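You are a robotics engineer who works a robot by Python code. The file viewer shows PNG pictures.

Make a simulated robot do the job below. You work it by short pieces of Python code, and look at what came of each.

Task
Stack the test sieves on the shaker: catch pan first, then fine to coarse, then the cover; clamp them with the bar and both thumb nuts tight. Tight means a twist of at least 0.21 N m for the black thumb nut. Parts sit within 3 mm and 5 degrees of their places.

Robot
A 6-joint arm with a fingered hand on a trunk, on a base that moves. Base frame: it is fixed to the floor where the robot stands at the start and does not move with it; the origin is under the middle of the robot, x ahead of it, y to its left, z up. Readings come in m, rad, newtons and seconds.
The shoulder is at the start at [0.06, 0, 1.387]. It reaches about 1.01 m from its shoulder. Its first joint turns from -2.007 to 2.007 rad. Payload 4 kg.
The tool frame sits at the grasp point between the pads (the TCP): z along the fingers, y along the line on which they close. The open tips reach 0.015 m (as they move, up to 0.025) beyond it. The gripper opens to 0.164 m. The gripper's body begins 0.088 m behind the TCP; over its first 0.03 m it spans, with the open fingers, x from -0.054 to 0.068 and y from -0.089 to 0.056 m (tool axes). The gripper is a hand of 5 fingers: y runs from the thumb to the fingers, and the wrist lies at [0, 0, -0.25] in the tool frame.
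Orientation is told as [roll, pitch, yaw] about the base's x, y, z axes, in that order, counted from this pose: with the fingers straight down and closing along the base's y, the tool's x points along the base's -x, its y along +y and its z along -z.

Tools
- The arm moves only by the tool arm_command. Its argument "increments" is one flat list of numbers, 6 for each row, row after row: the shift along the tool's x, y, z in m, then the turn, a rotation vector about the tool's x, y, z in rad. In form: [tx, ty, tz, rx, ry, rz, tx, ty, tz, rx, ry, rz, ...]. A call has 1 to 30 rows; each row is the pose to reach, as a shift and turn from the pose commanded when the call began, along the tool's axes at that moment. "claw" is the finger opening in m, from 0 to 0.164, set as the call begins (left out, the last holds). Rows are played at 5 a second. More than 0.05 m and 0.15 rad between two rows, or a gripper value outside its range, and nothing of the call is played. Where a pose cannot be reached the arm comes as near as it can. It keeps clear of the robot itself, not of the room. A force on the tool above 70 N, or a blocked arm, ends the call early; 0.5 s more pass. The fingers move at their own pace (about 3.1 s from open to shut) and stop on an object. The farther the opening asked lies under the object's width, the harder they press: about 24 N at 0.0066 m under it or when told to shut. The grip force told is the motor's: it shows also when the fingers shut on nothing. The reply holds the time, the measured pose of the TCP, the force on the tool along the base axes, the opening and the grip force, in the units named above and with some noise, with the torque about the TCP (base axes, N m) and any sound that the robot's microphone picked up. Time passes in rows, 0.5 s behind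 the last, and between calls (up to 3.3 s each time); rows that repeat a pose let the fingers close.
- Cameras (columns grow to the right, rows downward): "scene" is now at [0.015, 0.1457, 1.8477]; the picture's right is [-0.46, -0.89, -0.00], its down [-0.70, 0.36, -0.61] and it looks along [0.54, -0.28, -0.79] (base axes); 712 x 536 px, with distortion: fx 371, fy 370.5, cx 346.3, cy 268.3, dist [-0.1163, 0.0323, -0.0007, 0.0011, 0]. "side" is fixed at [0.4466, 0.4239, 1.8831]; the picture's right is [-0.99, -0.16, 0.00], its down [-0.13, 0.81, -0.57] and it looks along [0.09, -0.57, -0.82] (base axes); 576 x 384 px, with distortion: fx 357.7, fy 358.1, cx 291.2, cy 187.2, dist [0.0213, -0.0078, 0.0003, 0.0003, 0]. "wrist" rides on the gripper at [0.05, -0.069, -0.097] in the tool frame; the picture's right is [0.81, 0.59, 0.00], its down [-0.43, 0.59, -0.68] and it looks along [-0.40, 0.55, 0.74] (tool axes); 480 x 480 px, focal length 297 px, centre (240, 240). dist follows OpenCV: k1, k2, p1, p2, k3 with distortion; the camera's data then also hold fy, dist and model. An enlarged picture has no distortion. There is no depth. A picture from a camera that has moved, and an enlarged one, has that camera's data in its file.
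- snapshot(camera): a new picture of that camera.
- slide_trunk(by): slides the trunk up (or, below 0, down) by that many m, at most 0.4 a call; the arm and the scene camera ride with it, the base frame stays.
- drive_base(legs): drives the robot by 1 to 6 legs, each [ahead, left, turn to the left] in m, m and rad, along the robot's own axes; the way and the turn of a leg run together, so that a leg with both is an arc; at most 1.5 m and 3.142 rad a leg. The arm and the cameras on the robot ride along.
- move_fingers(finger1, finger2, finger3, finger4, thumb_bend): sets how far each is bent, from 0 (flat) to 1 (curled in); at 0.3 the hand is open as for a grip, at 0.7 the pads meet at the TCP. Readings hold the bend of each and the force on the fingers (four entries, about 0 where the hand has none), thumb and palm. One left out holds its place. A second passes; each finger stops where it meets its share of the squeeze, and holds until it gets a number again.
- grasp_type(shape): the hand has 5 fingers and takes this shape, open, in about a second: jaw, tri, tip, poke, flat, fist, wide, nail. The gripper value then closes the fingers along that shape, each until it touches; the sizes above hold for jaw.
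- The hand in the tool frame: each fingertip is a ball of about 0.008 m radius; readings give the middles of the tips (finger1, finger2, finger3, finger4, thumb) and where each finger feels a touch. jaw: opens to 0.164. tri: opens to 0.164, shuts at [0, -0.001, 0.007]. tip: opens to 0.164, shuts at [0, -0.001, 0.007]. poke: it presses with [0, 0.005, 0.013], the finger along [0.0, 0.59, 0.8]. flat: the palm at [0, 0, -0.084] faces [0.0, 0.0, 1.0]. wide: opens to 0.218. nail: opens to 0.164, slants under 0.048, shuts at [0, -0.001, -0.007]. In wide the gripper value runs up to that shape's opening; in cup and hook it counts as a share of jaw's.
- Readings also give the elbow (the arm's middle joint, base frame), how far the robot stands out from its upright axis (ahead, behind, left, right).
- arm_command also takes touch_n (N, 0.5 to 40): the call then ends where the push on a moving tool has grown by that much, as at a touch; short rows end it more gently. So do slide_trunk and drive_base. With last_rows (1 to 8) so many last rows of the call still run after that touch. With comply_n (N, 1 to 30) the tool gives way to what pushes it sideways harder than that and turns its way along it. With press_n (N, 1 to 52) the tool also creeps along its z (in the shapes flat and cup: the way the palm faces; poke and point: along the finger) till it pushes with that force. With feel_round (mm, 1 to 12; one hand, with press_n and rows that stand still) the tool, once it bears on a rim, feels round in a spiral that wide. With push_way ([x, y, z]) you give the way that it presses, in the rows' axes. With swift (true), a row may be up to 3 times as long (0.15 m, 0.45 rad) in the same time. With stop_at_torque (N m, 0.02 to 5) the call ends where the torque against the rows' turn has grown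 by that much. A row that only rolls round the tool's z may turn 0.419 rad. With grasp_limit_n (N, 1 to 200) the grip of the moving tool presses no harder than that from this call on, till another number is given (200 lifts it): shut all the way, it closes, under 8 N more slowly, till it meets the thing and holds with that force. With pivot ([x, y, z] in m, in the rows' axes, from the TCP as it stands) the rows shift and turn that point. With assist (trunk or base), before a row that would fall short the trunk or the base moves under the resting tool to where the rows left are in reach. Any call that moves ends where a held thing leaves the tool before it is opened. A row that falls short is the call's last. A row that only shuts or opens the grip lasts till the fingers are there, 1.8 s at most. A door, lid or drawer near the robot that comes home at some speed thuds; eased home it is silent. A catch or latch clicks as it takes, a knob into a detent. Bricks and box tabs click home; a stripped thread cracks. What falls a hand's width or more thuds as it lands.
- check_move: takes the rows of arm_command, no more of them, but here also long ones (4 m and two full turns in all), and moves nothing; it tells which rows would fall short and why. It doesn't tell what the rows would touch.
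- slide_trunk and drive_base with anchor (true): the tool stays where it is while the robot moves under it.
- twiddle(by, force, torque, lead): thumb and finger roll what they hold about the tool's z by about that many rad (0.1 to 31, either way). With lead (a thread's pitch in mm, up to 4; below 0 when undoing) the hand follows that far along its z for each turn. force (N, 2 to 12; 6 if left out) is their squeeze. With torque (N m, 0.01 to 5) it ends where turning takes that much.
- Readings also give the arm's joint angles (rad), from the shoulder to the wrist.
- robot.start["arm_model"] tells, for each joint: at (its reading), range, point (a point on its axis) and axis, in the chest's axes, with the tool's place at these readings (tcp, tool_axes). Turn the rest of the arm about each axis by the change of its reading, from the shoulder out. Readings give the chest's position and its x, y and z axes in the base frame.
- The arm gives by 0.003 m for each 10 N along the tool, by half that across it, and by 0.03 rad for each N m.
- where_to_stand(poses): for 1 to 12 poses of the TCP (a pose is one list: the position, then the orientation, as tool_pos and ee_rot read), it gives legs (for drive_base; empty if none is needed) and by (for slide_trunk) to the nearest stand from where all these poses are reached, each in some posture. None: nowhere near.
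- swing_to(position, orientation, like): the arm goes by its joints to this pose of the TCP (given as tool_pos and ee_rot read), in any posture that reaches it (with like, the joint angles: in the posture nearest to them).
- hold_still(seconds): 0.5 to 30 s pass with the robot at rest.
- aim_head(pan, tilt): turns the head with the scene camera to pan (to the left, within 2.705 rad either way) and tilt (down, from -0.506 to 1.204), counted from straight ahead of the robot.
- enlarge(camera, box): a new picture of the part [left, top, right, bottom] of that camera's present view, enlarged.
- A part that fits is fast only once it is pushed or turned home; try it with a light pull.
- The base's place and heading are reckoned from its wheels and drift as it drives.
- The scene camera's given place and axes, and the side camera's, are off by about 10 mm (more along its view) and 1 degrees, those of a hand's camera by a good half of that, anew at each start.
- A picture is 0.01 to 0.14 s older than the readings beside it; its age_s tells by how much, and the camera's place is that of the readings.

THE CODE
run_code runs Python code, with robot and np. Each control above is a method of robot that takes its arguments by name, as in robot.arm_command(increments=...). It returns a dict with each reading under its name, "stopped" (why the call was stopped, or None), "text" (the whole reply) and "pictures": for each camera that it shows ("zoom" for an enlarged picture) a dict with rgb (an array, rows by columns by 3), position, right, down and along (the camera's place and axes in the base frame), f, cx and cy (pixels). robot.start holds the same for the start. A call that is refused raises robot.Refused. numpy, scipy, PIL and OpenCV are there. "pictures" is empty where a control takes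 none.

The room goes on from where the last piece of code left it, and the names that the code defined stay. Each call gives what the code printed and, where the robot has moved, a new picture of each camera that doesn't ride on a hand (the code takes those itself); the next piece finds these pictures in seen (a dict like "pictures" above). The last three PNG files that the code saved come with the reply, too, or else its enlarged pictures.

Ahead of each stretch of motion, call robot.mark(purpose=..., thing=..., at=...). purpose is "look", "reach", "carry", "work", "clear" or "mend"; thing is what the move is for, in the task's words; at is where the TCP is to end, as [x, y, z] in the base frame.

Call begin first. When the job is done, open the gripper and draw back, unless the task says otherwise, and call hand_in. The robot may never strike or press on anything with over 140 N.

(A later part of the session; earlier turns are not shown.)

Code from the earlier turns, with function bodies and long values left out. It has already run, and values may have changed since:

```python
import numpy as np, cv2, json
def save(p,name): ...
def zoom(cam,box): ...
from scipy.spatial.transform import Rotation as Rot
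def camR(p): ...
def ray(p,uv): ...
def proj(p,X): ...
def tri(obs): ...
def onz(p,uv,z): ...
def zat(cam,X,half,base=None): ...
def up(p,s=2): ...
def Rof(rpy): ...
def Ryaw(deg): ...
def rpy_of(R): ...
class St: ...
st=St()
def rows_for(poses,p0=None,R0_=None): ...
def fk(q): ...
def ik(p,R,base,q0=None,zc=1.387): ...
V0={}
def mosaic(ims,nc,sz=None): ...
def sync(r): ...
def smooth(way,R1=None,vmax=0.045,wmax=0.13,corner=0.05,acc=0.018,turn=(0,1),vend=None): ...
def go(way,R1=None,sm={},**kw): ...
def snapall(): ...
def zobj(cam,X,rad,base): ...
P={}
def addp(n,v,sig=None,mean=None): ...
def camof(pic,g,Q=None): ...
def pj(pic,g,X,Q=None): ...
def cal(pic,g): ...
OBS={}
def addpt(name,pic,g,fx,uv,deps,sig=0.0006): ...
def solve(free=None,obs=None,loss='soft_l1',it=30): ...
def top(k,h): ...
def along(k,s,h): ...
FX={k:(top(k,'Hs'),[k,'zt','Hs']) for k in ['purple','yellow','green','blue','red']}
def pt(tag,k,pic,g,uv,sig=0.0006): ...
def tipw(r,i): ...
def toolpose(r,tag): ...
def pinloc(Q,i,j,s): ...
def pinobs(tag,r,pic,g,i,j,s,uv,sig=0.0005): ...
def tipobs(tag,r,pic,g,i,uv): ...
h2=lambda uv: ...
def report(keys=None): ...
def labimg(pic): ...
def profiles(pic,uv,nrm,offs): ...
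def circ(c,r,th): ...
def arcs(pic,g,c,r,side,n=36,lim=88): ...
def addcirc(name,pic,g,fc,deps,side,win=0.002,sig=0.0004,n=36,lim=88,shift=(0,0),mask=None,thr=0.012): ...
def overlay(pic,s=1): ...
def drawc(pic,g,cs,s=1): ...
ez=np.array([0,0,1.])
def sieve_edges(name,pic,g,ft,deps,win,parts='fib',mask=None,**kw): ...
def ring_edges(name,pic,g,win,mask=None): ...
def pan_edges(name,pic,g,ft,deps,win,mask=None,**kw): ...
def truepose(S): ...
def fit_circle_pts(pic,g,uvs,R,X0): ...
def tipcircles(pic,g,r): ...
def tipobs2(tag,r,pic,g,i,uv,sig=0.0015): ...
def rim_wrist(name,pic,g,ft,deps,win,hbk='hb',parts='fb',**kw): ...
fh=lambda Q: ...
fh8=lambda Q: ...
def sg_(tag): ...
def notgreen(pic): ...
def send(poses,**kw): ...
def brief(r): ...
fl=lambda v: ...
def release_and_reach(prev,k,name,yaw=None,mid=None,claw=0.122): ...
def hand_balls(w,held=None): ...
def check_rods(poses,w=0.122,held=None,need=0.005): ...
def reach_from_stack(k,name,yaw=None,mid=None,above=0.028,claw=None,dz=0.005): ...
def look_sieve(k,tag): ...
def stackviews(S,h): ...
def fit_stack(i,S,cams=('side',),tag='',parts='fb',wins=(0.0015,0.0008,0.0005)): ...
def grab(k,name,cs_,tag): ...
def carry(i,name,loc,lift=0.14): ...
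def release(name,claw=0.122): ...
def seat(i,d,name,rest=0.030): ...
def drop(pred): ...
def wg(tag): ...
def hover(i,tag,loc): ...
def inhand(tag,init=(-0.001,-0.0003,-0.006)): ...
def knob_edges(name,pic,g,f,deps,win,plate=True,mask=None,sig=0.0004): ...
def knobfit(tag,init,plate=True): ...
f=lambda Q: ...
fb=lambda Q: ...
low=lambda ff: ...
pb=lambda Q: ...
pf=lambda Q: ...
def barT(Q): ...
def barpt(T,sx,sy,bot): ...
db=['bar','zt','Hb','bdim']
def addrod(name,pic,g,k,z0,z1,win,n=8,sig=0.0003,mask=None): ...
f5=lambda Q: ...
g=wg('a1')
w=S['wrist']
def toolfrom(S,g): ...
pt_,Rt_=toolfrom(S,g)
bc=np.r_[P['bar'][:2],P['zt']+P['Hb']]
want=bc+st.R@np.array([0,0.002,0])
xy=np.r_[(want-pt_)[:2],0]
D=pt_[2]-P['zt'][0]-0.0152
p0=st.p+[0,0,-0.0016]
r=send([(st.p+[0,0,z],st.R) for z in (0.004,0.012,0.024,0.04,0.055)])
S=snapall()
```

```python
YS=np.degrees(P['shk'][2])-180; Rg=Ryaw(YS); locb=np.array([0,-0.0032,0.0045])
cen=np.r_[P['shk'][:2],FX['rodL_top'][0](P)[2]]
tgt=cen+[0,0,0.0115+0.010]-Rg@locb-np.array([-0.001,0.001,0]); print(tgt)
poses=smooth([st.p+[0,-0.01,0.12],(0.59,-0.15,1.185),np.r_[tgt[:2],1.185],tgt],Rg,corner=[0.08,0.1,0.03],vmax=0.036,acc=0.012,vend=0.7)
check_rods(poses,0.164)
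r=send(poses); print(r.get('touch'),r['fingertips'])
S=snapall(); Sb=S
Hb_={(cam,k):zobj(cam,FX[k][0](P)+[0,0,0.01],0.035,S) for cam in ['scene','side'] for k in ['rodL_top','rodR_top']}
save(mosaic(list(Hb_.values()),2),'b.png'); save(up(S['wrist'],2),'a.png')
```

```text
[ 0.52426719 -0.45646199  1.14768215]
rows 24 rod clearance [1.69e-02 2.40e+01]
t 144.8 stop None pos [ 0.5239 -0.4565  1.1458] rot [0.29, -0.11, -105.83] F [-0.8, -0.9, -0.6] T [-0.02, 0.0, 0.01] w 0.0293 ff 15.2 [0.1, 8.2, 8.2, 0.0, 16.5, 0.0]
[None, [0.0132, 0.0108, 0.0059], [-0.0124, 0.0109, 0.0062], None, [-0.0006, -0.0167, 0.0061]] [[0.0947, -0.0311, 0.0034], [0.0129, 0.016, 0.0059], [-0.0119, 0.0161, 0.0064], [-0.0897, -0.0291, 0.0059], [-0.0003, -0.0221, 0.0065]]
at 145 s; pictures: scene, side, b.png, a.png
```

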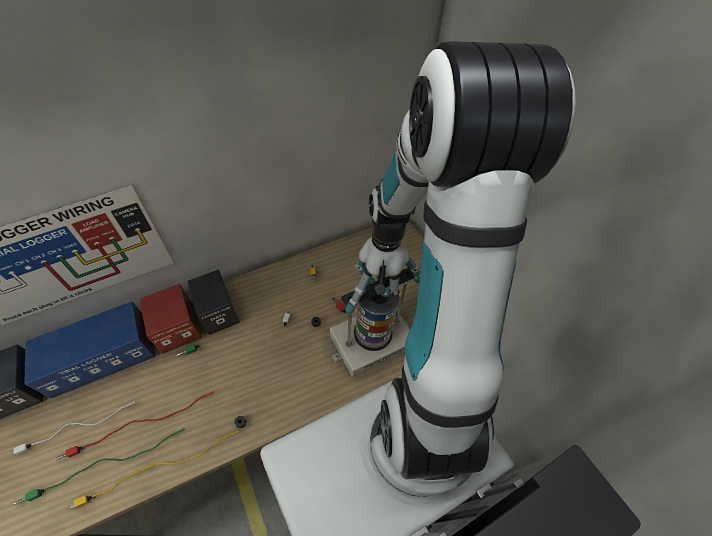

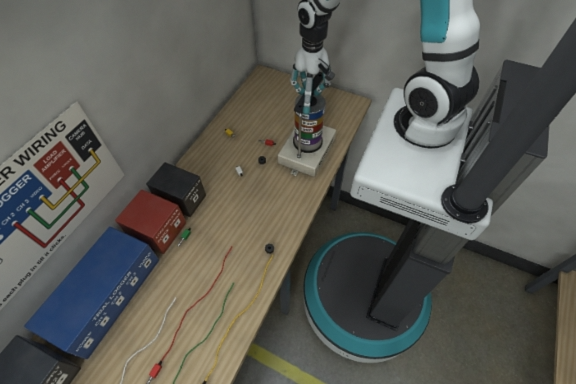

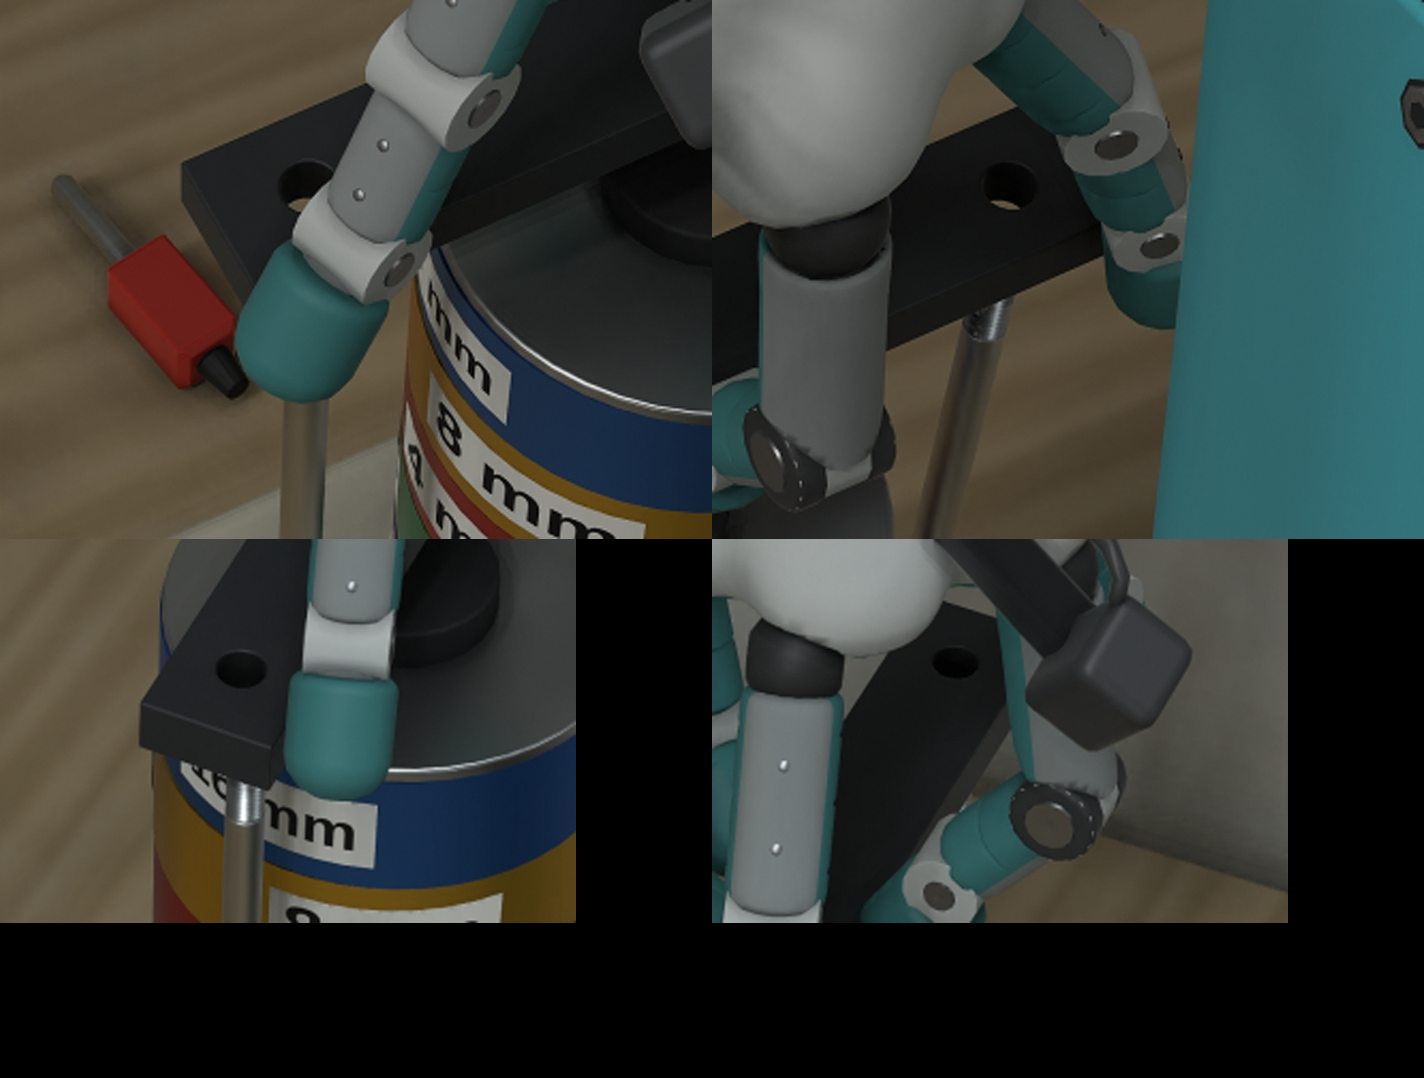

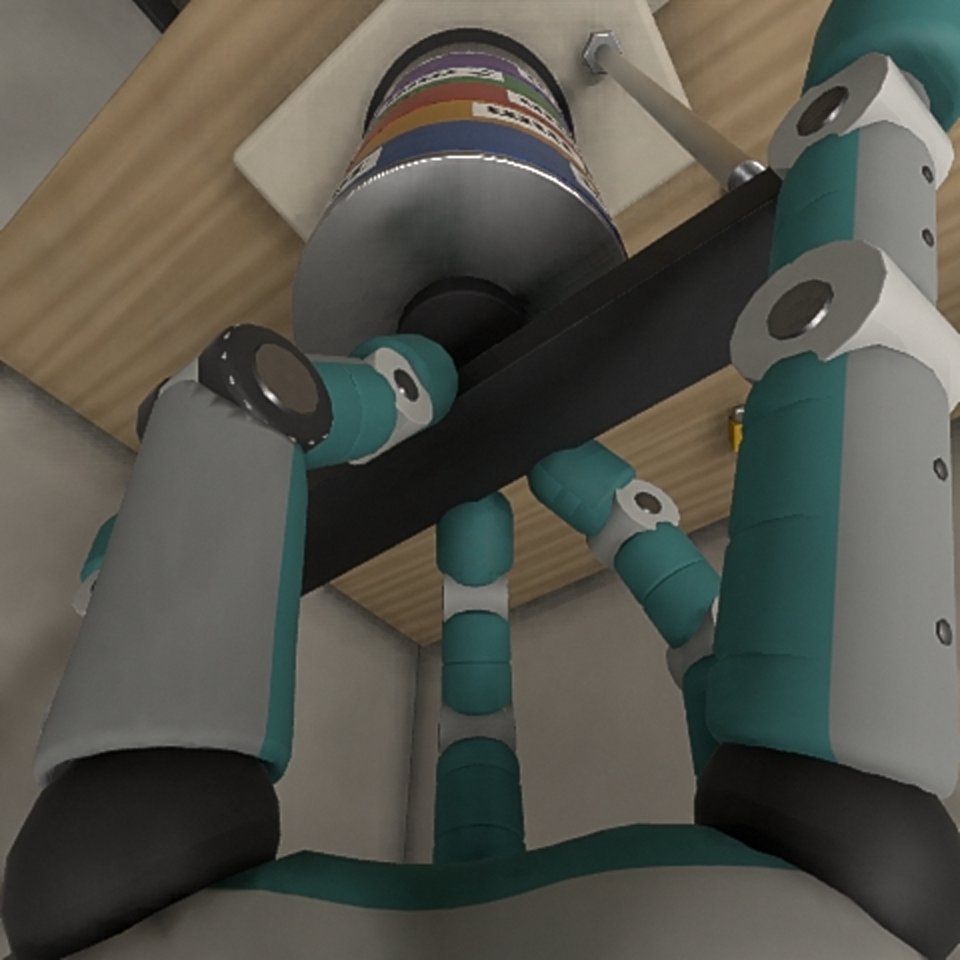

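```python
def fit_bar(tag,S,H,init,pts,show=True,wins=(0.001,0.0006)):
    n='hb'+tag; addp(n,init,[.01,.01,.01,.05,.05,.05]); gs=sg_(tag); gw=wg(tag)
    T=lambda Q:(Q[n][:3],Rot.from_euler('xyz',Q[n][3:]).as_matrix())
    hole=lambda s:(lambda Q:(lambda t:t[0]+t[1]@np.array([s*Q['dr'][0],0,0]))(T(Q)))
    G={'scene':gs,'side':'c_side'}
    for (cam,k),lst in pts.items():
        for it in lst:
            f=hole(it[1]) if it[0]=='h' else barpt(T,*it[:3]); addpt((tag,cam,k,it[:-1]),H[cam,k],G[cam],f,it[-1],[n],0.0004)
    solve(free=[n])
    for win in wins:
        for (cam,k),pic in H.items():
            s=1 if 'L' in k else -1
            addcirc((tag,'hole',cam,k),pic,G[cam],(lambda Q,s=s:(hole(s)(Q),Q['rh'][0])),[n],'all',win,n=16,sig=0.0003,thr=0.008)
            if cam=='scene': addrod((tag,'rod',k),pic,gs,k,1.06,1.1,win*1.5)
        addcirc((tag,'blue'),H['scene','rodL_top'],gs,lambda Q:(Q['stk5']-ez*Q['hb'],Q['Ro'][0]),['stk5'],'near',win,n=30,lim=75)
        s_=solve(free=[n,gs[0]],loss='cauchy')
    out=[hole(1)(P)-FX['rodL_top'][0](P),hole(-1)(P)-FX['rodR_top'][0](P)]
    print('bar',P[n][:3].round(4),np.degrees(P[n][3:]).round(2),'sig',s_[n][:3].round(4),np.degrees(s_[n][3:]).round(2),'es',P[gs[0]].round(4)); print('L',out[0].round(4),'R',out[1].round(4),'rod line',np.degrees(P['shk'][2]))
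    ims=[]
    def box(pic,g,im):
        for b in (0,1):
            q=pj(pic,g,np.array([barpt(T,sx,sy,b)(P) for sx,sy in [(1,1),(1,-1),(-1,-1),(-1,1),(1,1)]]))
            for i in range(4):
                for t in np.linspace(0,1,60 if i%2 else 10): cv2.circle(im,tuple(np.round(q[i]*(1-t)+q[i+1]*t).astype(int)),1,(255,255,0) if b else (0,255,0),-1)
        return im
    for (cam,k),pic in H.items(): ims.append(box(pic,G[cam],overlay(pic)))
    save(mosaic(ims,2),'b.png'); save(cv2.resize(box(S['wrist'],gw,overlay(S['wrist'])),None,fx=2,fy=2),'a.png')
    return n,out
pts={('scene','rodL_top'):[('h',1,(309,187)),(1,-1,0,(182,162)),(1,-1,1,(184,205))],('scene','rodR_top'):[('h',-1,(298,186))],('side','rodL_top'):[('h',1,(241,130)),(1,-1,0,(141,165)),(1,-1,1,(140,205)),(1,1,0,(272,208)),(1,1,1,(270,248))],('side','rodR_top'):[('h',-1,(243,124)),(-1,-1,0,(233,63))]}
nb,out=fit_bar('B1',S,Hb_,np.r_[cen+[0,0,0.02],0,0,P['shk'][2]],pts); robot.snapshot(camera='side');
```

```text
bar [ 0.5216 -0.4544  1.1409] [ 0.64  0.91 74.17] sig [0.0001 0.0002 0.0002] [0.84 0.07 0.06] es [-0.     -0.     -0.     -0.     -0.0001  0.    ]
L [0.0014 0.0002 0.018 ] R [0.0015 0.0002 0.0204] rod line 74.16553972764174
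at 145 s; pictures: b.png, a.png
```

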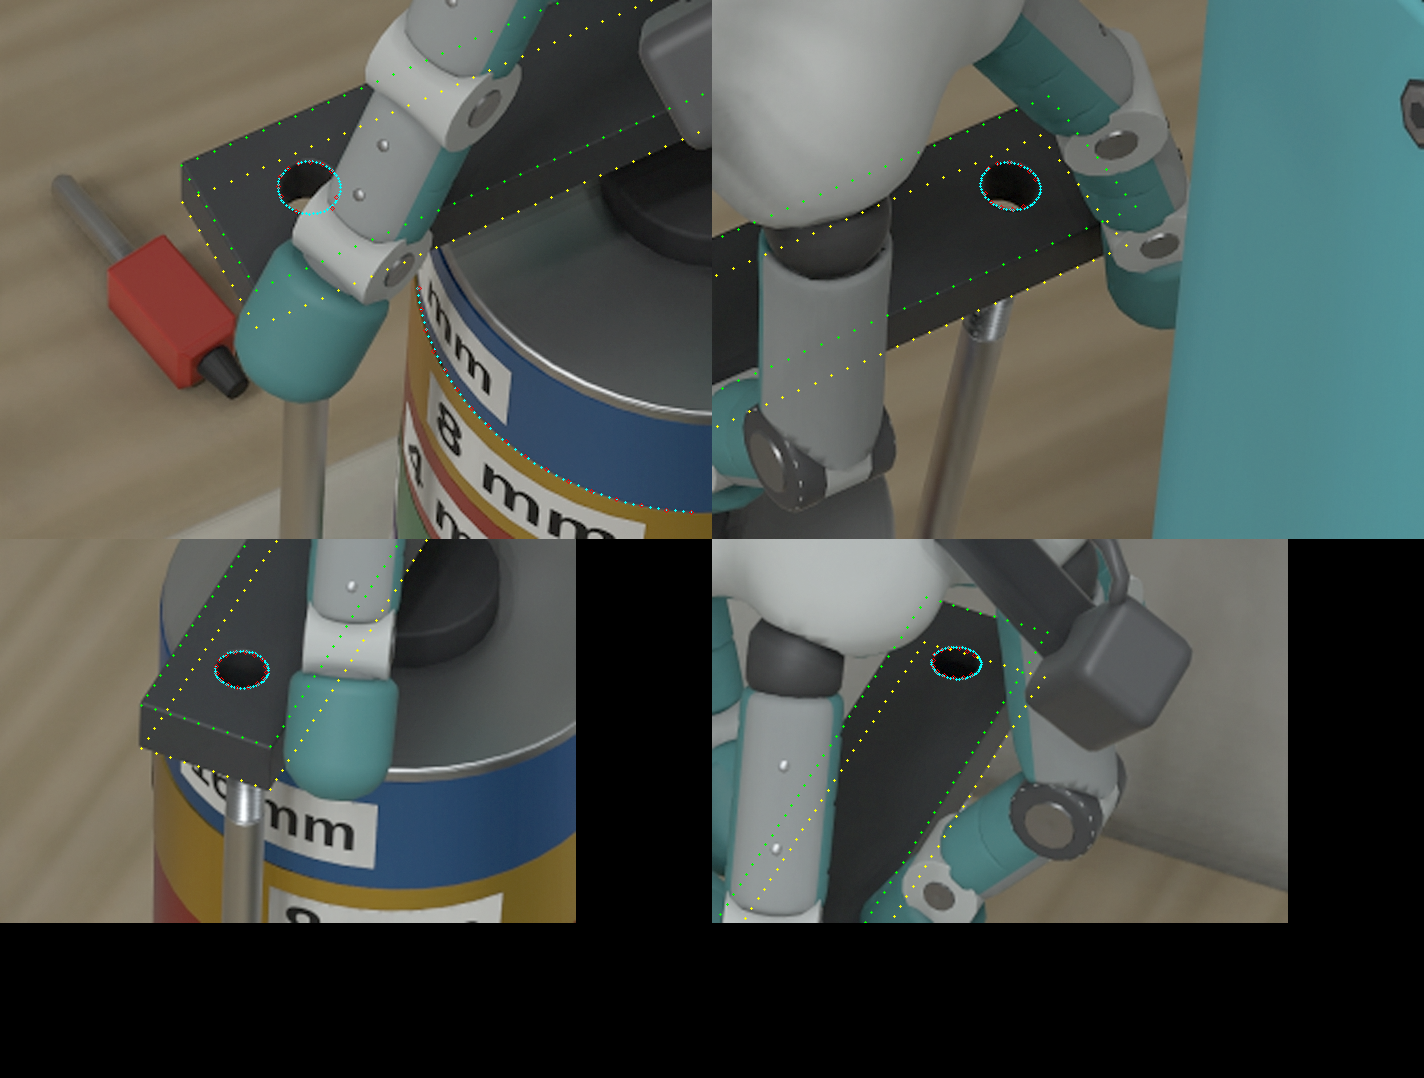

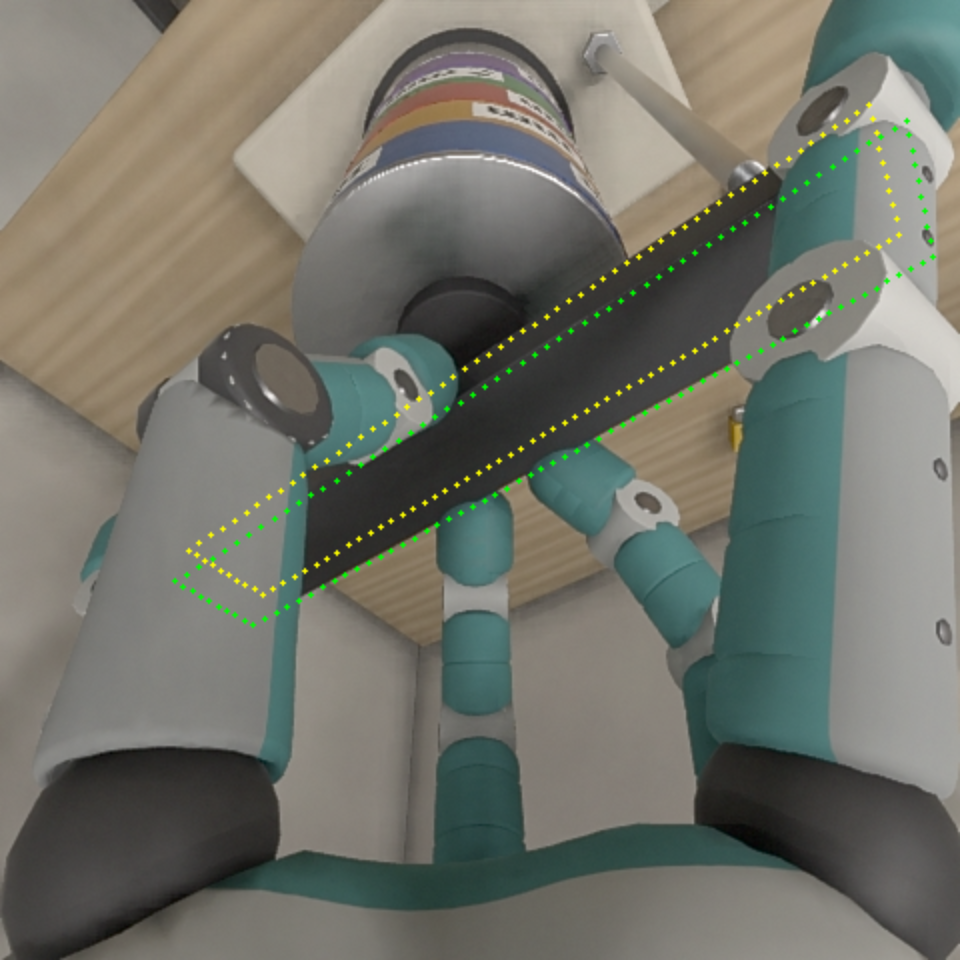

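```python
Rbar=Rot.from_euler('xyz',P[nb][3:]).as_matrix(); dR=Rot.from_rotvec(-P[nb][4]*Rbar[:,1]).as_matrix(); Rn=dR@st.R
xy=-np.r_[(out[0][:2]+out[1][:2])/2,0]; p0=st.p.copy(); D=P[nb][2]-(P['stk5'][2]+0.0043+0.0093+0.0115); print(xy,D)
poses=[(p0+xy*f+[0,0,-z],Rn) for f,z in [(0.9,0.0015),(1,0.004),(1,0.007),(1,0.010),(1,0.014),(1,0.019),(1,D-0.003),(1,D-0.001),(1,D+0.001),(1,D+0.0025),(1,D+0.004)]]
r=send(poses,touch_n=5); print(p0[2]-st.p[2],r.get('touch'))
S=snapall()
Hc={(cam,k):zobj(cam,FX[k][0](P),0.035,S) for cam in ['scene','side'] for k in ['rodL_top','rodR_top']}
save(mosaic(list(Hc.values()),2),'b.png'); save(up(S['wrist'],2),'a.png')
```

```text
[-0.00144944 -0.00020645 -0.        ] 0.026970084662786498
t 147.7 stop stopped in row 11: the force on the tool changed by as much as was asked; the commanded pose now lies on the row's line, as far along as the tool got pos [ 0.5236 -0.4545  1.1195] rot [0.06, 1.03, -105.88] F [-0.1, 0.2, 0.0] T [0.0, 0.02, 0.01] w 0.0293 ff 15.0 [0.0, 8.2, 9.3, 0.1, 17.3, 0.0]
0.027482154733392328 [None, [0.0124, 0.0113, 0.0067], [-0.0124, 0.0105, 0.0055], None, [-0.0003, -0.0177, 0.0062]]
at 148 s; pictures: scene, side, b.png, a.png
```

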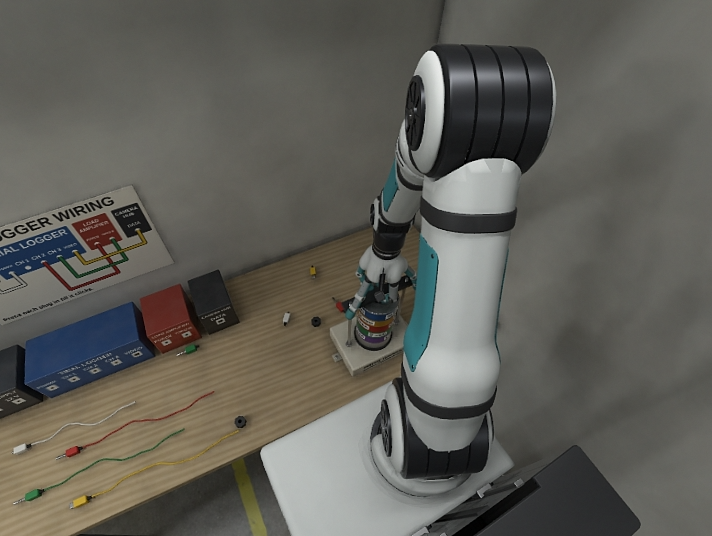

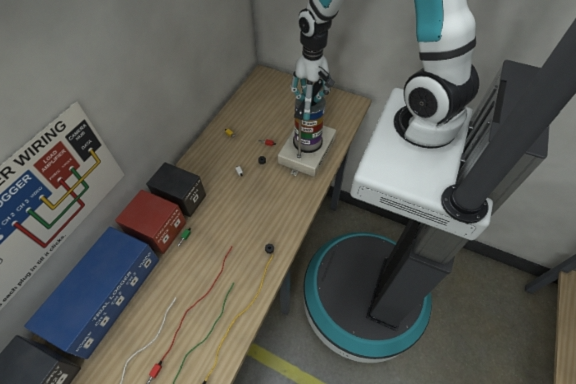

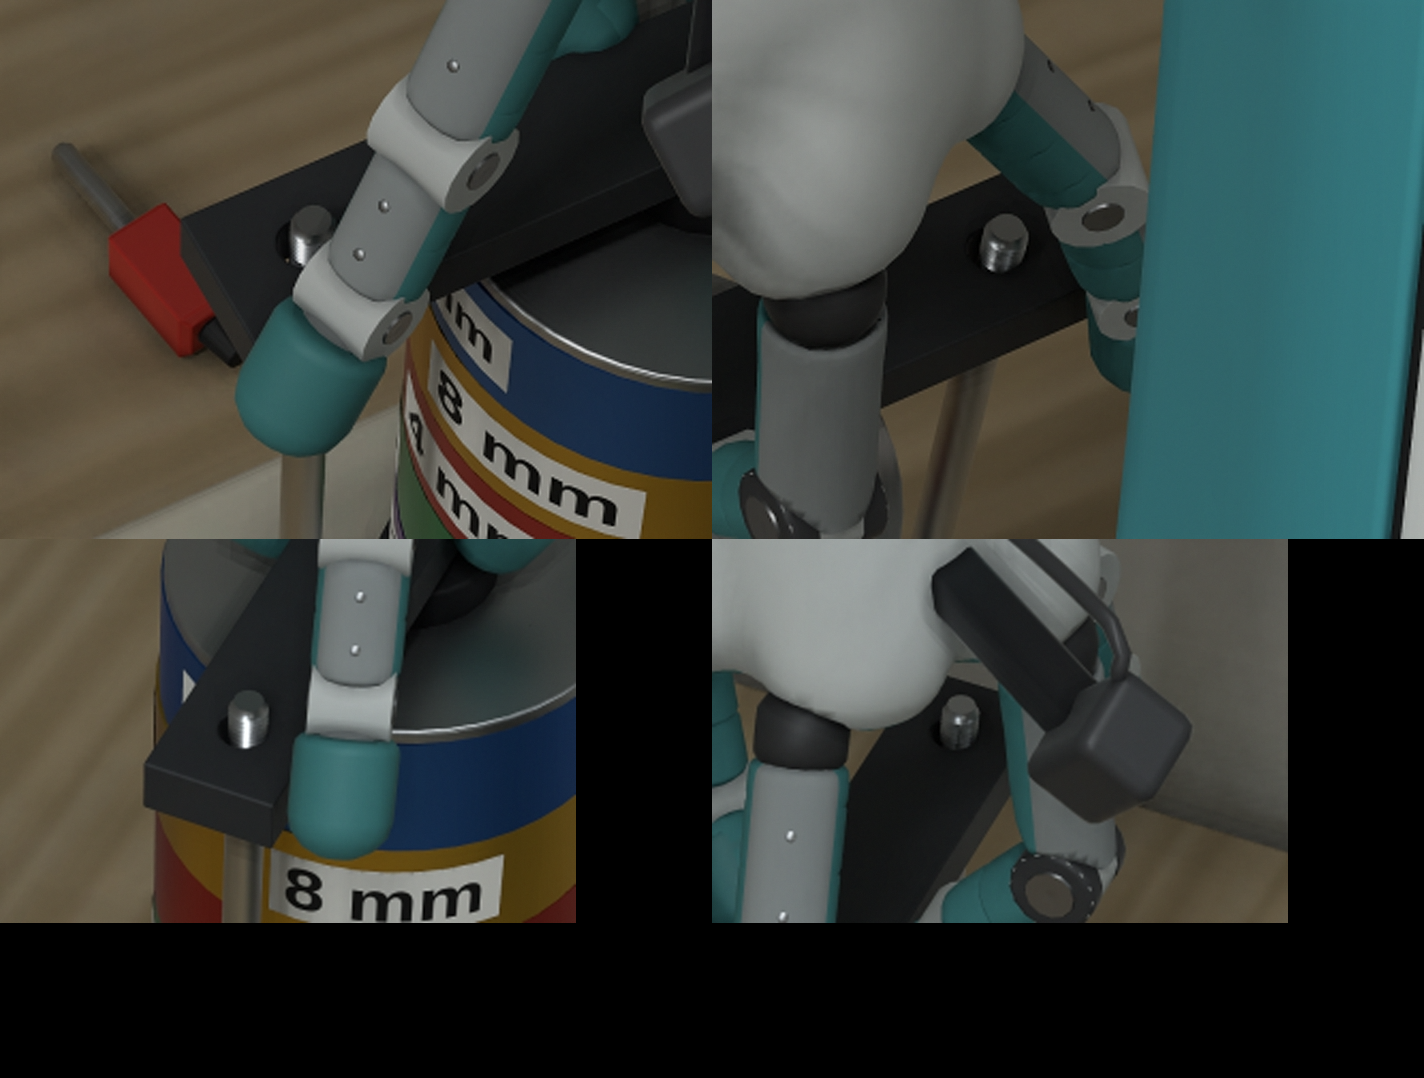

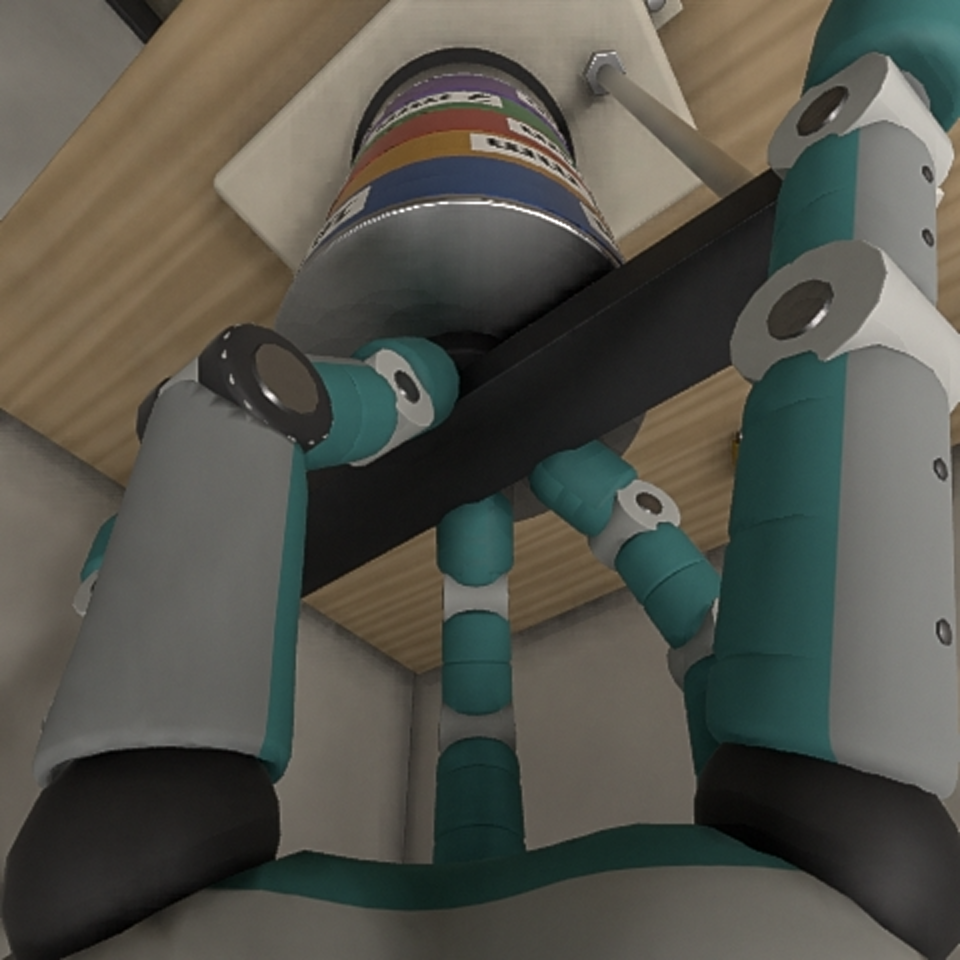

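```python
Vn={(cam,k):zobj(cam,FX[k][0](P)-[0,0,0.008],0.028,S) for cam in ['scene','side'] for k in ['nut1','nut2']}
addp('ndim',[0.0145,0.0012,0.016]); addp('rnh',0.0048); addp('ph1',0.0); addp('ph2',0.0)
def star(Q,c,ph,th,dz=0):
    r=Q['ndim'][0]+Q['ndim'][1]*np.cos(8*(th-ph)); return np.c_[c[0]+r*np.cos(th),c[1]+r*np.sin(th),np.full(len(th),c[2]-dz)]
def addcurve(name,pic,g,fX,th,deps,win,sig=0.0003,mask=None,thr=0.012):
    X=fX(P,th); uv=pj(pic,g,X); t=pj(pic,g,fX(P,th+1e-3))-uv; nrm=np.c_[t[:,1],-t[:,0]]; nrm/=np.linalg.norm(nrm,axis=1)[:,None]
    o,R=camof(pic,g); sc_=pic['f']/abs((X[0]-o)@R[:,2]); w=max(win*sc_,2); offs=np.arange(-w,w+.01,0.5); G=profiles(pic,uv,nrm,offs); j=G[:,1:-1].argmax(1)+1; ii=np.arange(len(j))
    a,b,cc=G[ii,j-1],G[ii,j],G[ii,j+1]; q=uv+nrm*(offs[j]+0.5*np.clip(0.5*(a-cc)/(a-2*b+cc-1e-12),-1,1))[:,None]
    ok=(b>thr)&(b>=a)&(b>=cc)
    if mask is not None: ok&=mask(q)
    if ok.sum()<3: OBS.pop(name,None); CUR.pop(name,None); return 0
    th,q,nrm=th[ok],q[ok],nrm[ok]; s=max(sig*sc_,0.5)
    OBS[name]=(list(deps)+list(g if isinstance(g,tuple) else (g,)),lambda Q:((pj(pic,g,fX(Q,th),Q)-q)*nrm).sum(1)/s); CUR[name]=(pic,g,fX,th,q); return len(th)
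CUR={}
def overlay2(pic,s=1):
    im=overlay(pic,s)
    for k,(p,g,fX,th,q) in CUR.items():
        if p is pic and k in OBS:
            for u in pj(p,g,fX(P,np.linspace(th.min(),th.max(),60))): cv2.circle(im,tuple(np.round((u+.5)*s-.5).astype(int)),1,(0,255,255),-1)
            for u in q: cv2.circle(im,tuple(np.round((u+.5)*s-.5).astype(int)),2,(255,0,0),1)
    return im
def nut_edges(name,pic,g,fc,phk,deps,win,mask=None,bottom=True):
    c=fc(P)
    addcurve((name,'t'),pic,g,lambda Q,th:star(Q,fc(Q),Q[phk][0],th),arcs(pic,g,c,0,'far',40,80),deps+[phk,'ndim'],win,mask=mask)
    if bottom: addcurve((name,'b'),pic,g,lambda Q,th:star(Q,fc(Q),Q[phk][0],th,Q['ndim'][2]),arcs(pic,g,c,0,'near',30,60),deps+[phk,'ndim'],win,mask=mask)
def best_phase(pic,g,fc,phk):
    c=fc(P); th=arcs(pic,g,c,0,'far',60,80); best=[]
    for ph in np.radians(np.arange(0,45,1.5)):
        uv=pj(pic,g,star(P,c,ph,th)); t=pj(pic,g,star(P,c,ph,th+1e-3))-uv; n_=np.c_[t[:,1],-t[:,0]]; n_/=np.linalg.norm(n_,axis=1)[:,None]
        best.append((profiles(pic,uv,n_,np.arange(-8,8.1,1)).mean(0).max(),ph))
    P[phk][:]=max(best)[1]
gsn=sg_('B1'); nv=[(Vn['scene','nut1'],gsn,'nut1'),(Vn['scene','nut2'],gsn,'nut2'),(Vn['side','nut1'],'c_side','nut1'),(Vn['side','nut2'],'c_side','nut2'),(V0['scene','nut1'],'c_scene0','nut1'),(V0['scene','nut2'],'c_scene0','nut2')]
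for pic,g,k in nv[:2]: best_phase(pic,g,FX[k][0],'ph'+k[-1])
for win in [0.0015,0.001,0.0006]:
    for i,(pic,g,k) in enumerate(nv): nut_edges(('nut',i),pic,g,FX[k][0],'ph'+k[-1],FX[k][1],win)
    sg=solve(free=['nut1','nut2','Hn','ndim','ph1','ph2'],loss='cauchy')
report(['nut1','nut2','Hn','ndim','ph1','ph2','zt']); print(np.degrees([P['ph1'],P['ph2']]))
def crop(im,u,h): 
    im=np.pad(im,((h,h),(h,h),(0,0))); u=np.round(u).astype(int); return im[u[1]:u[1]+2*h,u[0]:u[0]+2*h]
save(mosaic([crop(overlay2(p,2),pj(p,g,FX[k][0](P)-[0,0,.008])[0]*2,240) for p,g,k in nv],3),'a.png')
```

```text
nut1 [ 0.5811 -0.0278] [0.0001 0.    ]
nut2 [ 0.6777 -0.3707] [0.0001 0.0001]
Hn [0.0204] [0.0001]
ndim [0.0142 0.0008 0.0173] [0.     0.     0.0002]
ph1 [0.3582] [0.0065]
ph2 [0.564] [0.0066]
zt [0.8481] [0.]
[[20.52609049]
 [32.31567022]]
at 148 s; pictures: a.png
```

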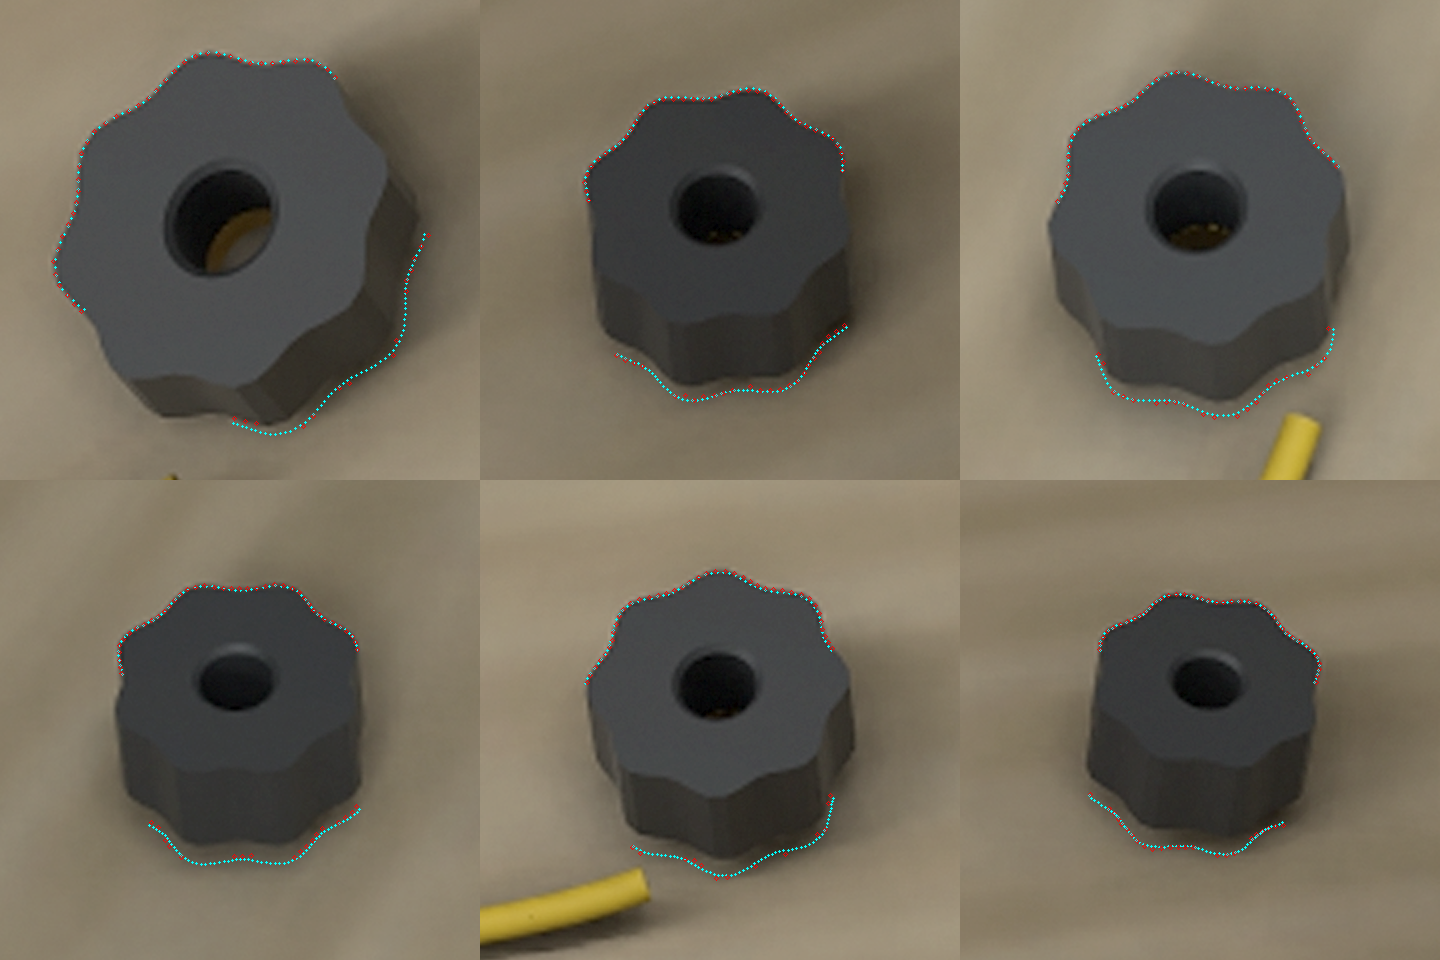

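```python
drop(lambda s:s.startswith("(('nut',") and s.endswith("'b')")); P['ndim'][2]=0.014
robot.mark(purpose='clear',thing='bar',at=fl(np.r_[st.p[:2],1.18]))
r=send([(st.p,st.R)],claw=0.054); print(r['fingertips'])
poses=smooth([st.p+[0,0,0.04],st.p+[0.008,0.035,0.07]],Ryaw(YS),corner=0.02,acc=0.015); send(poses)
c=FX['nut1'][0](P)
robot.mark(purpose='reach',thing='thumb nut',at=fl(c))
r=robot.grasp_type(shape='tip'); st.last=r; print(r['text'])
S=snapall(); Sbar=S
Hd={(cam,k):zobj(cam,FX[k][0](P),0.035,S) for cam in ['scene','side'] for k in ['rodL_top','rodR_top']}
save(mosaic([S['wrist'],zobj('side',st.p+[0,0,0.0],0.13,S),zobj('scene',st.p+[0,0,0.0],0.13,S)],2),'a.png'); save(mosaic(list(Hd.values()),2),'b.png')
```

```text
t 149.4 stop None pos [ 0.5236 -0.4546  1.1194] rot [0.06, 1.03, -105.88] F [0.2, -0.5, -0.5] T [-0.03, -0.01, 0.0] w 0.0548 ff 0.0 [0.0, 0.1, 0.1, 0.0, 0.0, 0.0]
   | mean force: [-0.05, 0.13, 0.19]
[[0.1071, -0.0352, -0.006], [0.0204, 0.0283, 0.0064], [-0.0202, 0.0286, 0.0062], [-0.1138, -0.037, -0.0111], [-0.0001, -0.0354, 0.0062]]
t 150.8 stop None pos [ 0.5292 -0.4199  1.1901] rot [-0.06, -0.23, -105.88] F [0.8, -0.3, 0.8] T [-0.01, -0.01, 0.01] w 0.055 ff 0.0 [0.0, 0.1, 0.0, 0.0, 0.1, 0.0]
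time: 151.7
tool_pos: [0.5292, -0.4199, 1.1899]
ee_rot: [-0.001, -0.003, -1.848]
wrist_force: [0.8, 0.1, 0.0]
ft_torque: [-0.02, 0.0, 0.0]
gripper_width: 0.1568
finger_force: 0.0
shape: tip
bend: [0.05, 0.31, 0.31, 0.0, 0.32]
finger forces: [0.1, 0.0, 0.1, 0.1, 0.0, 0.0]
fingertips: [[0.1097, -0.0363, -0.0091], [0.0517, 0.0719, 0.0068], [-0.052, 0.0705, 0.0071], [-0.1138, -0.037, -0.0111], [-0.0001, -0.0892, 0.0068]]
joint angles: [0.333, 0.134, 0.0, 2.33, -0.002, 0.677, -0.312]
elbow: [0.2956, -0.2631, 1.7303]
trunk travel left (down, up): [-0.915, 0.075]
robot x, y, heading: [0.1642, -0.2003, -0.259]
stands out: [0.495, 0.331, 0.318, 0.314]
chest position: [0.1661, -0.1978, 1.3867]
chest axes: [[0.9664, -0.2572, -0.0008], [0.2572, 0.9664, -0.0005], [0.0009, 0.0002, 1.0]]
head pan, tilt: [-0.478, 0.909]
at 152 s; pictures: scene, side, a.png, b.png
```

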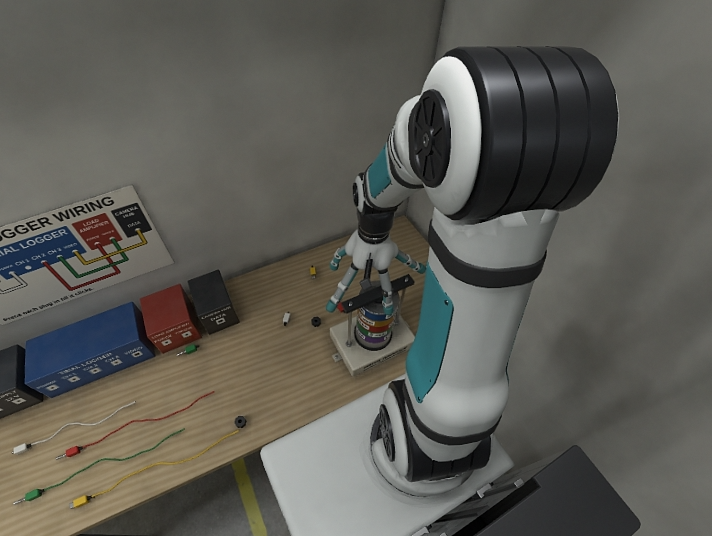

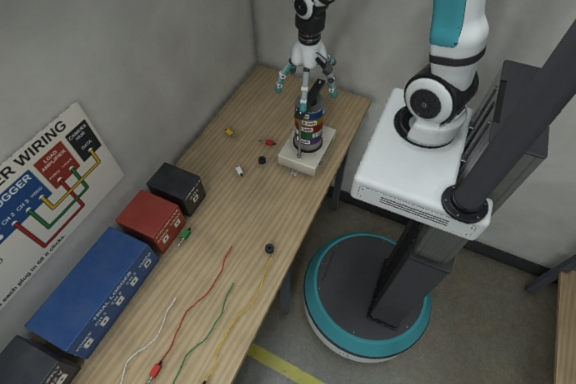

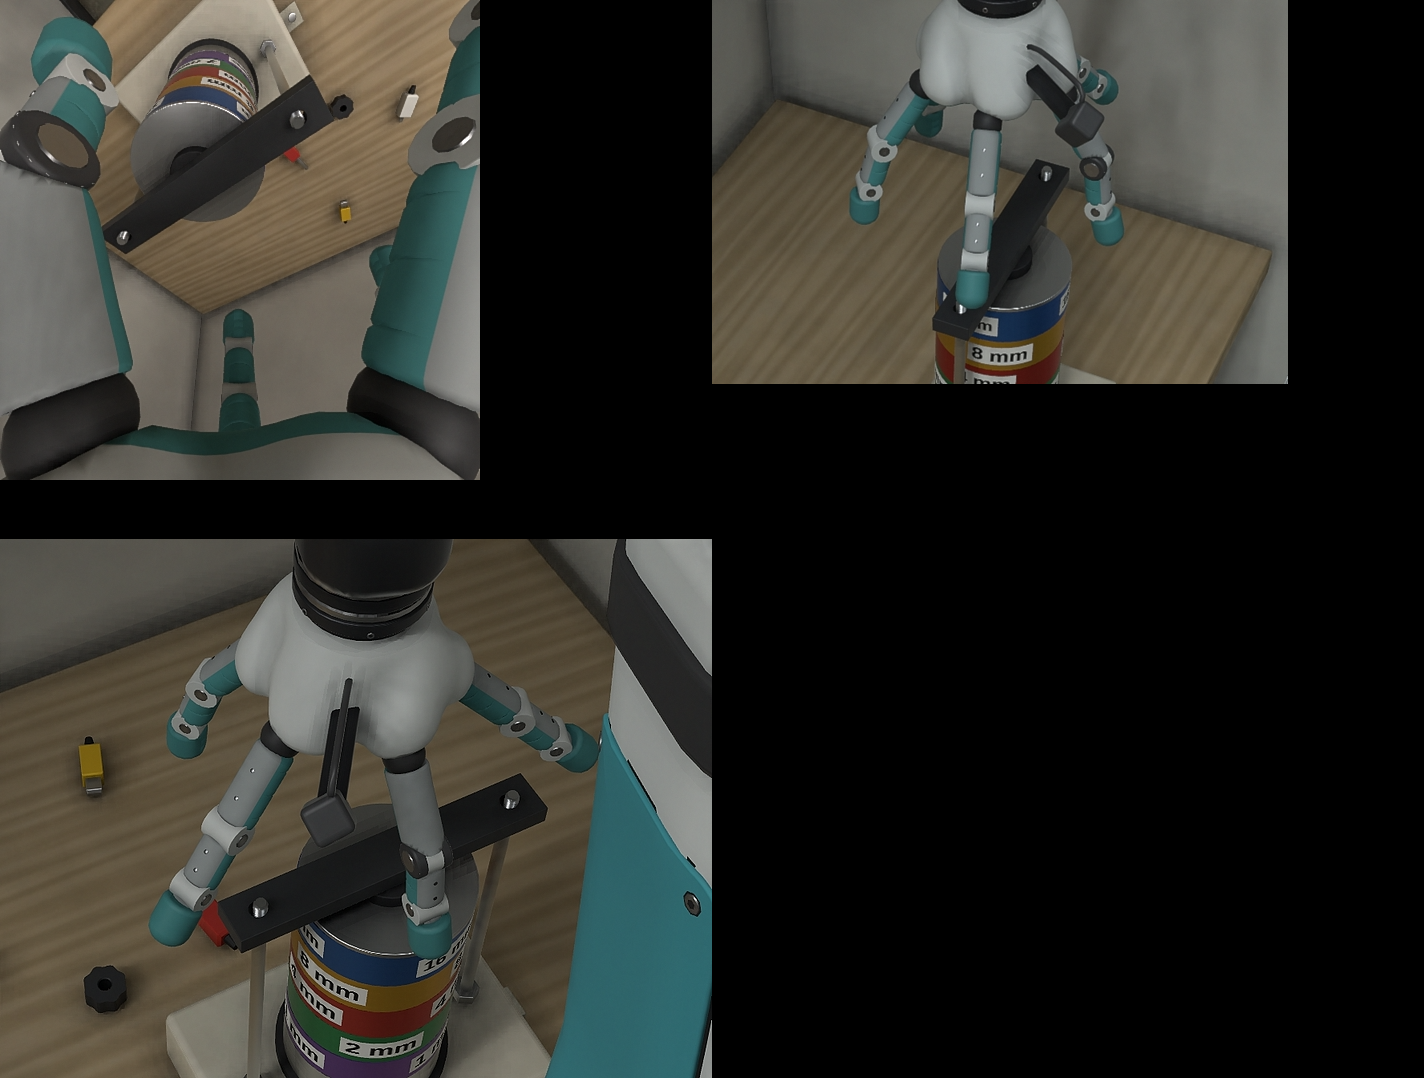

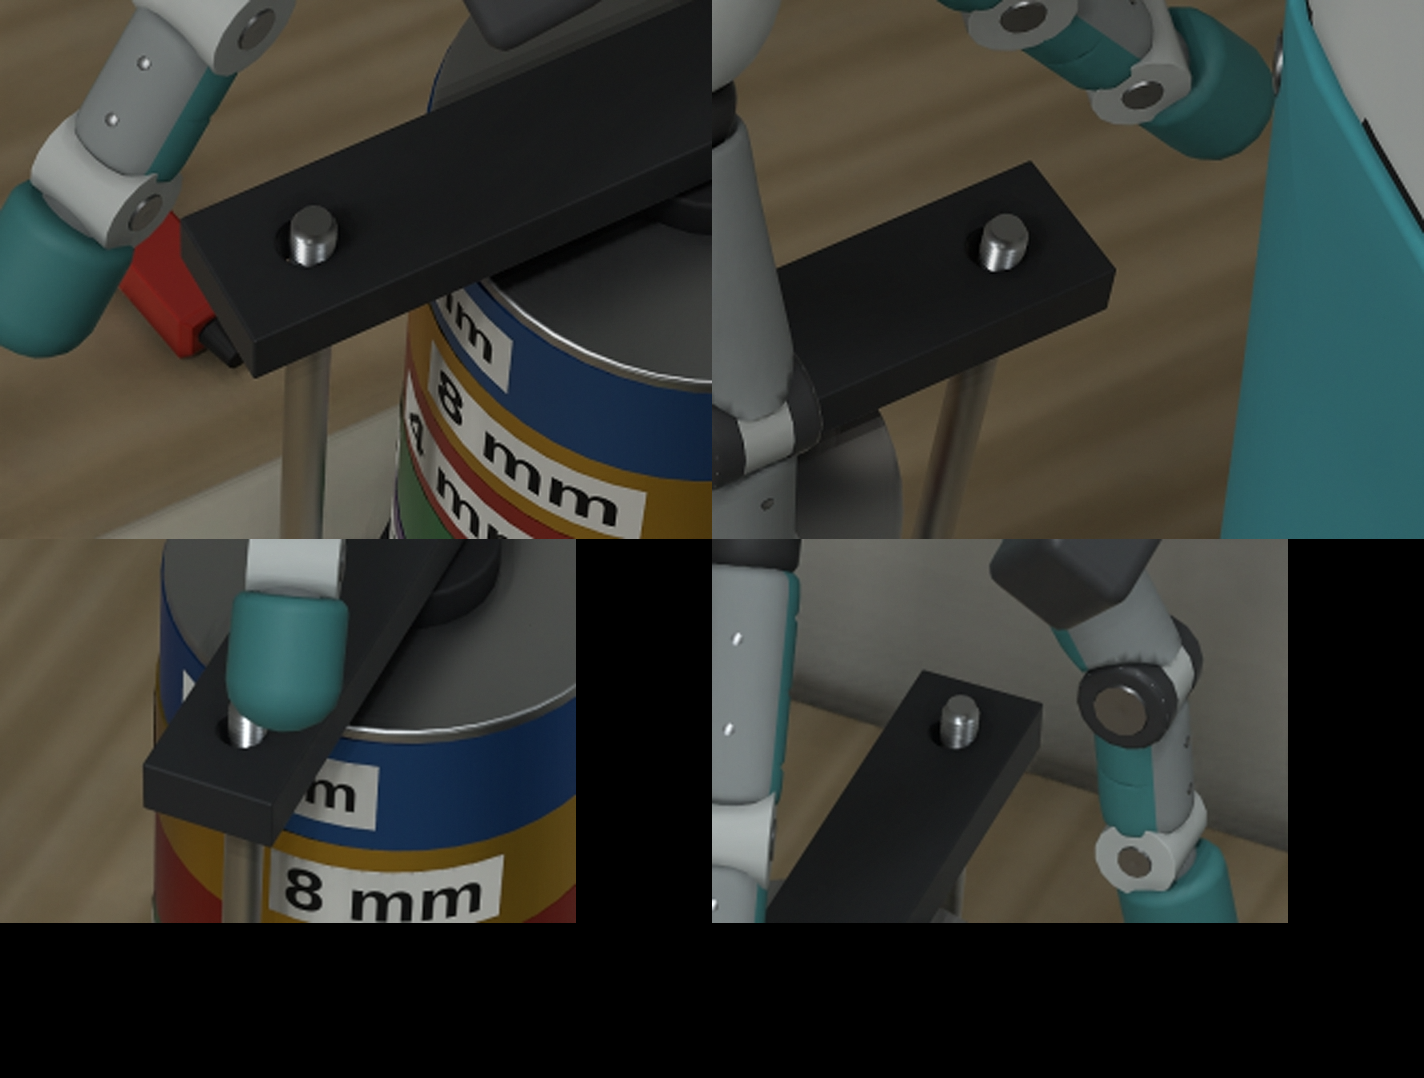

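```python
Vw={k:zobj('wrist',FX[k][0](P),0.03,S) for k in ['rodL_top','rodR_top']}
YN=-92.0; c=FX['nut1'][0](P)
poses=smooth([(0.555,-0.19,1.19),(c[0],c[1],1.02),(c[0],c[1],c[2]+0.032)],Ryaw(YN),corner=[0.1,0.08],turn=(0.2,0.85)); check_rods(poses,0.164)
r=send(poses,claw=0.052); print(r['fingertips'])
def nutfit(tag,c,phk,ph=None,search=True,wins=(0.002,0.001,0.0005),bottom=True,S=None):
    S=S or snapall(); g=wg(tag); z=zobj('wrist',c-[0,0,0.005],0.028,S); n='nut'+tag; addp(n,c); f=lambda Q:Q[n]; m=notgreen(z)
    for win in wins:
        addcirc((('w'+tag,'n'),'h'),z,g,lambda Q:(f(Q),Q['rnh'][0]),[n],'all',win*0.6,n=16,sig=0.0004,thr=0.006,mask=m)
        nut_edges(('w'+tag,'n'),z,g,f,phk,[n],win,mask=m,bottom=bottom); s=solve(free=[n,phk],loss='cauchy',it=5)
    p,R=truepose(S); loc=R.T@(P[n]-p); print('nut top in tool',loc.round(4),s[n].round(4),'vs guess',(P[n]-c).round(4),'phase',np.degrees(P[phk]).round(1)); return S,z,loc
S,z,loc=nutfit('n1a',c,'ph1')
save(mosaic([overlay2(z),S['wrist']],2),'a.png')
```

```text
rows 15 rod clearance [0.0583 1.    ]
t 155.3 stop None pos [ 0.5812 -0.0295  0.8972] rot [-0.06, -0.17, -92.13] F [0.5, -0.2, 0.4] T [0.0, 0.02, -0.01] w 0.0506 ff 0.2 [0.0, 0.1, 0.1, 0.0, 0.0, 0.1]
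[[0.1104, -0.0358, -0.0079], [0.0194, 0.0276, 0.0055], [-0.0202, 0.0273, 0.0053], [-0.1138, -0.037, -0.0111], [0.0005, -0.0342, 0.0067]]
nut top in tool [-0.001  -0.0015  0.0297] [0.0002 0.0001 0.0003] vs guess [-0.0019 -0.0015 -0.0001] phase [20.3]
at 155 s; pictures: scene, side, a.png
```

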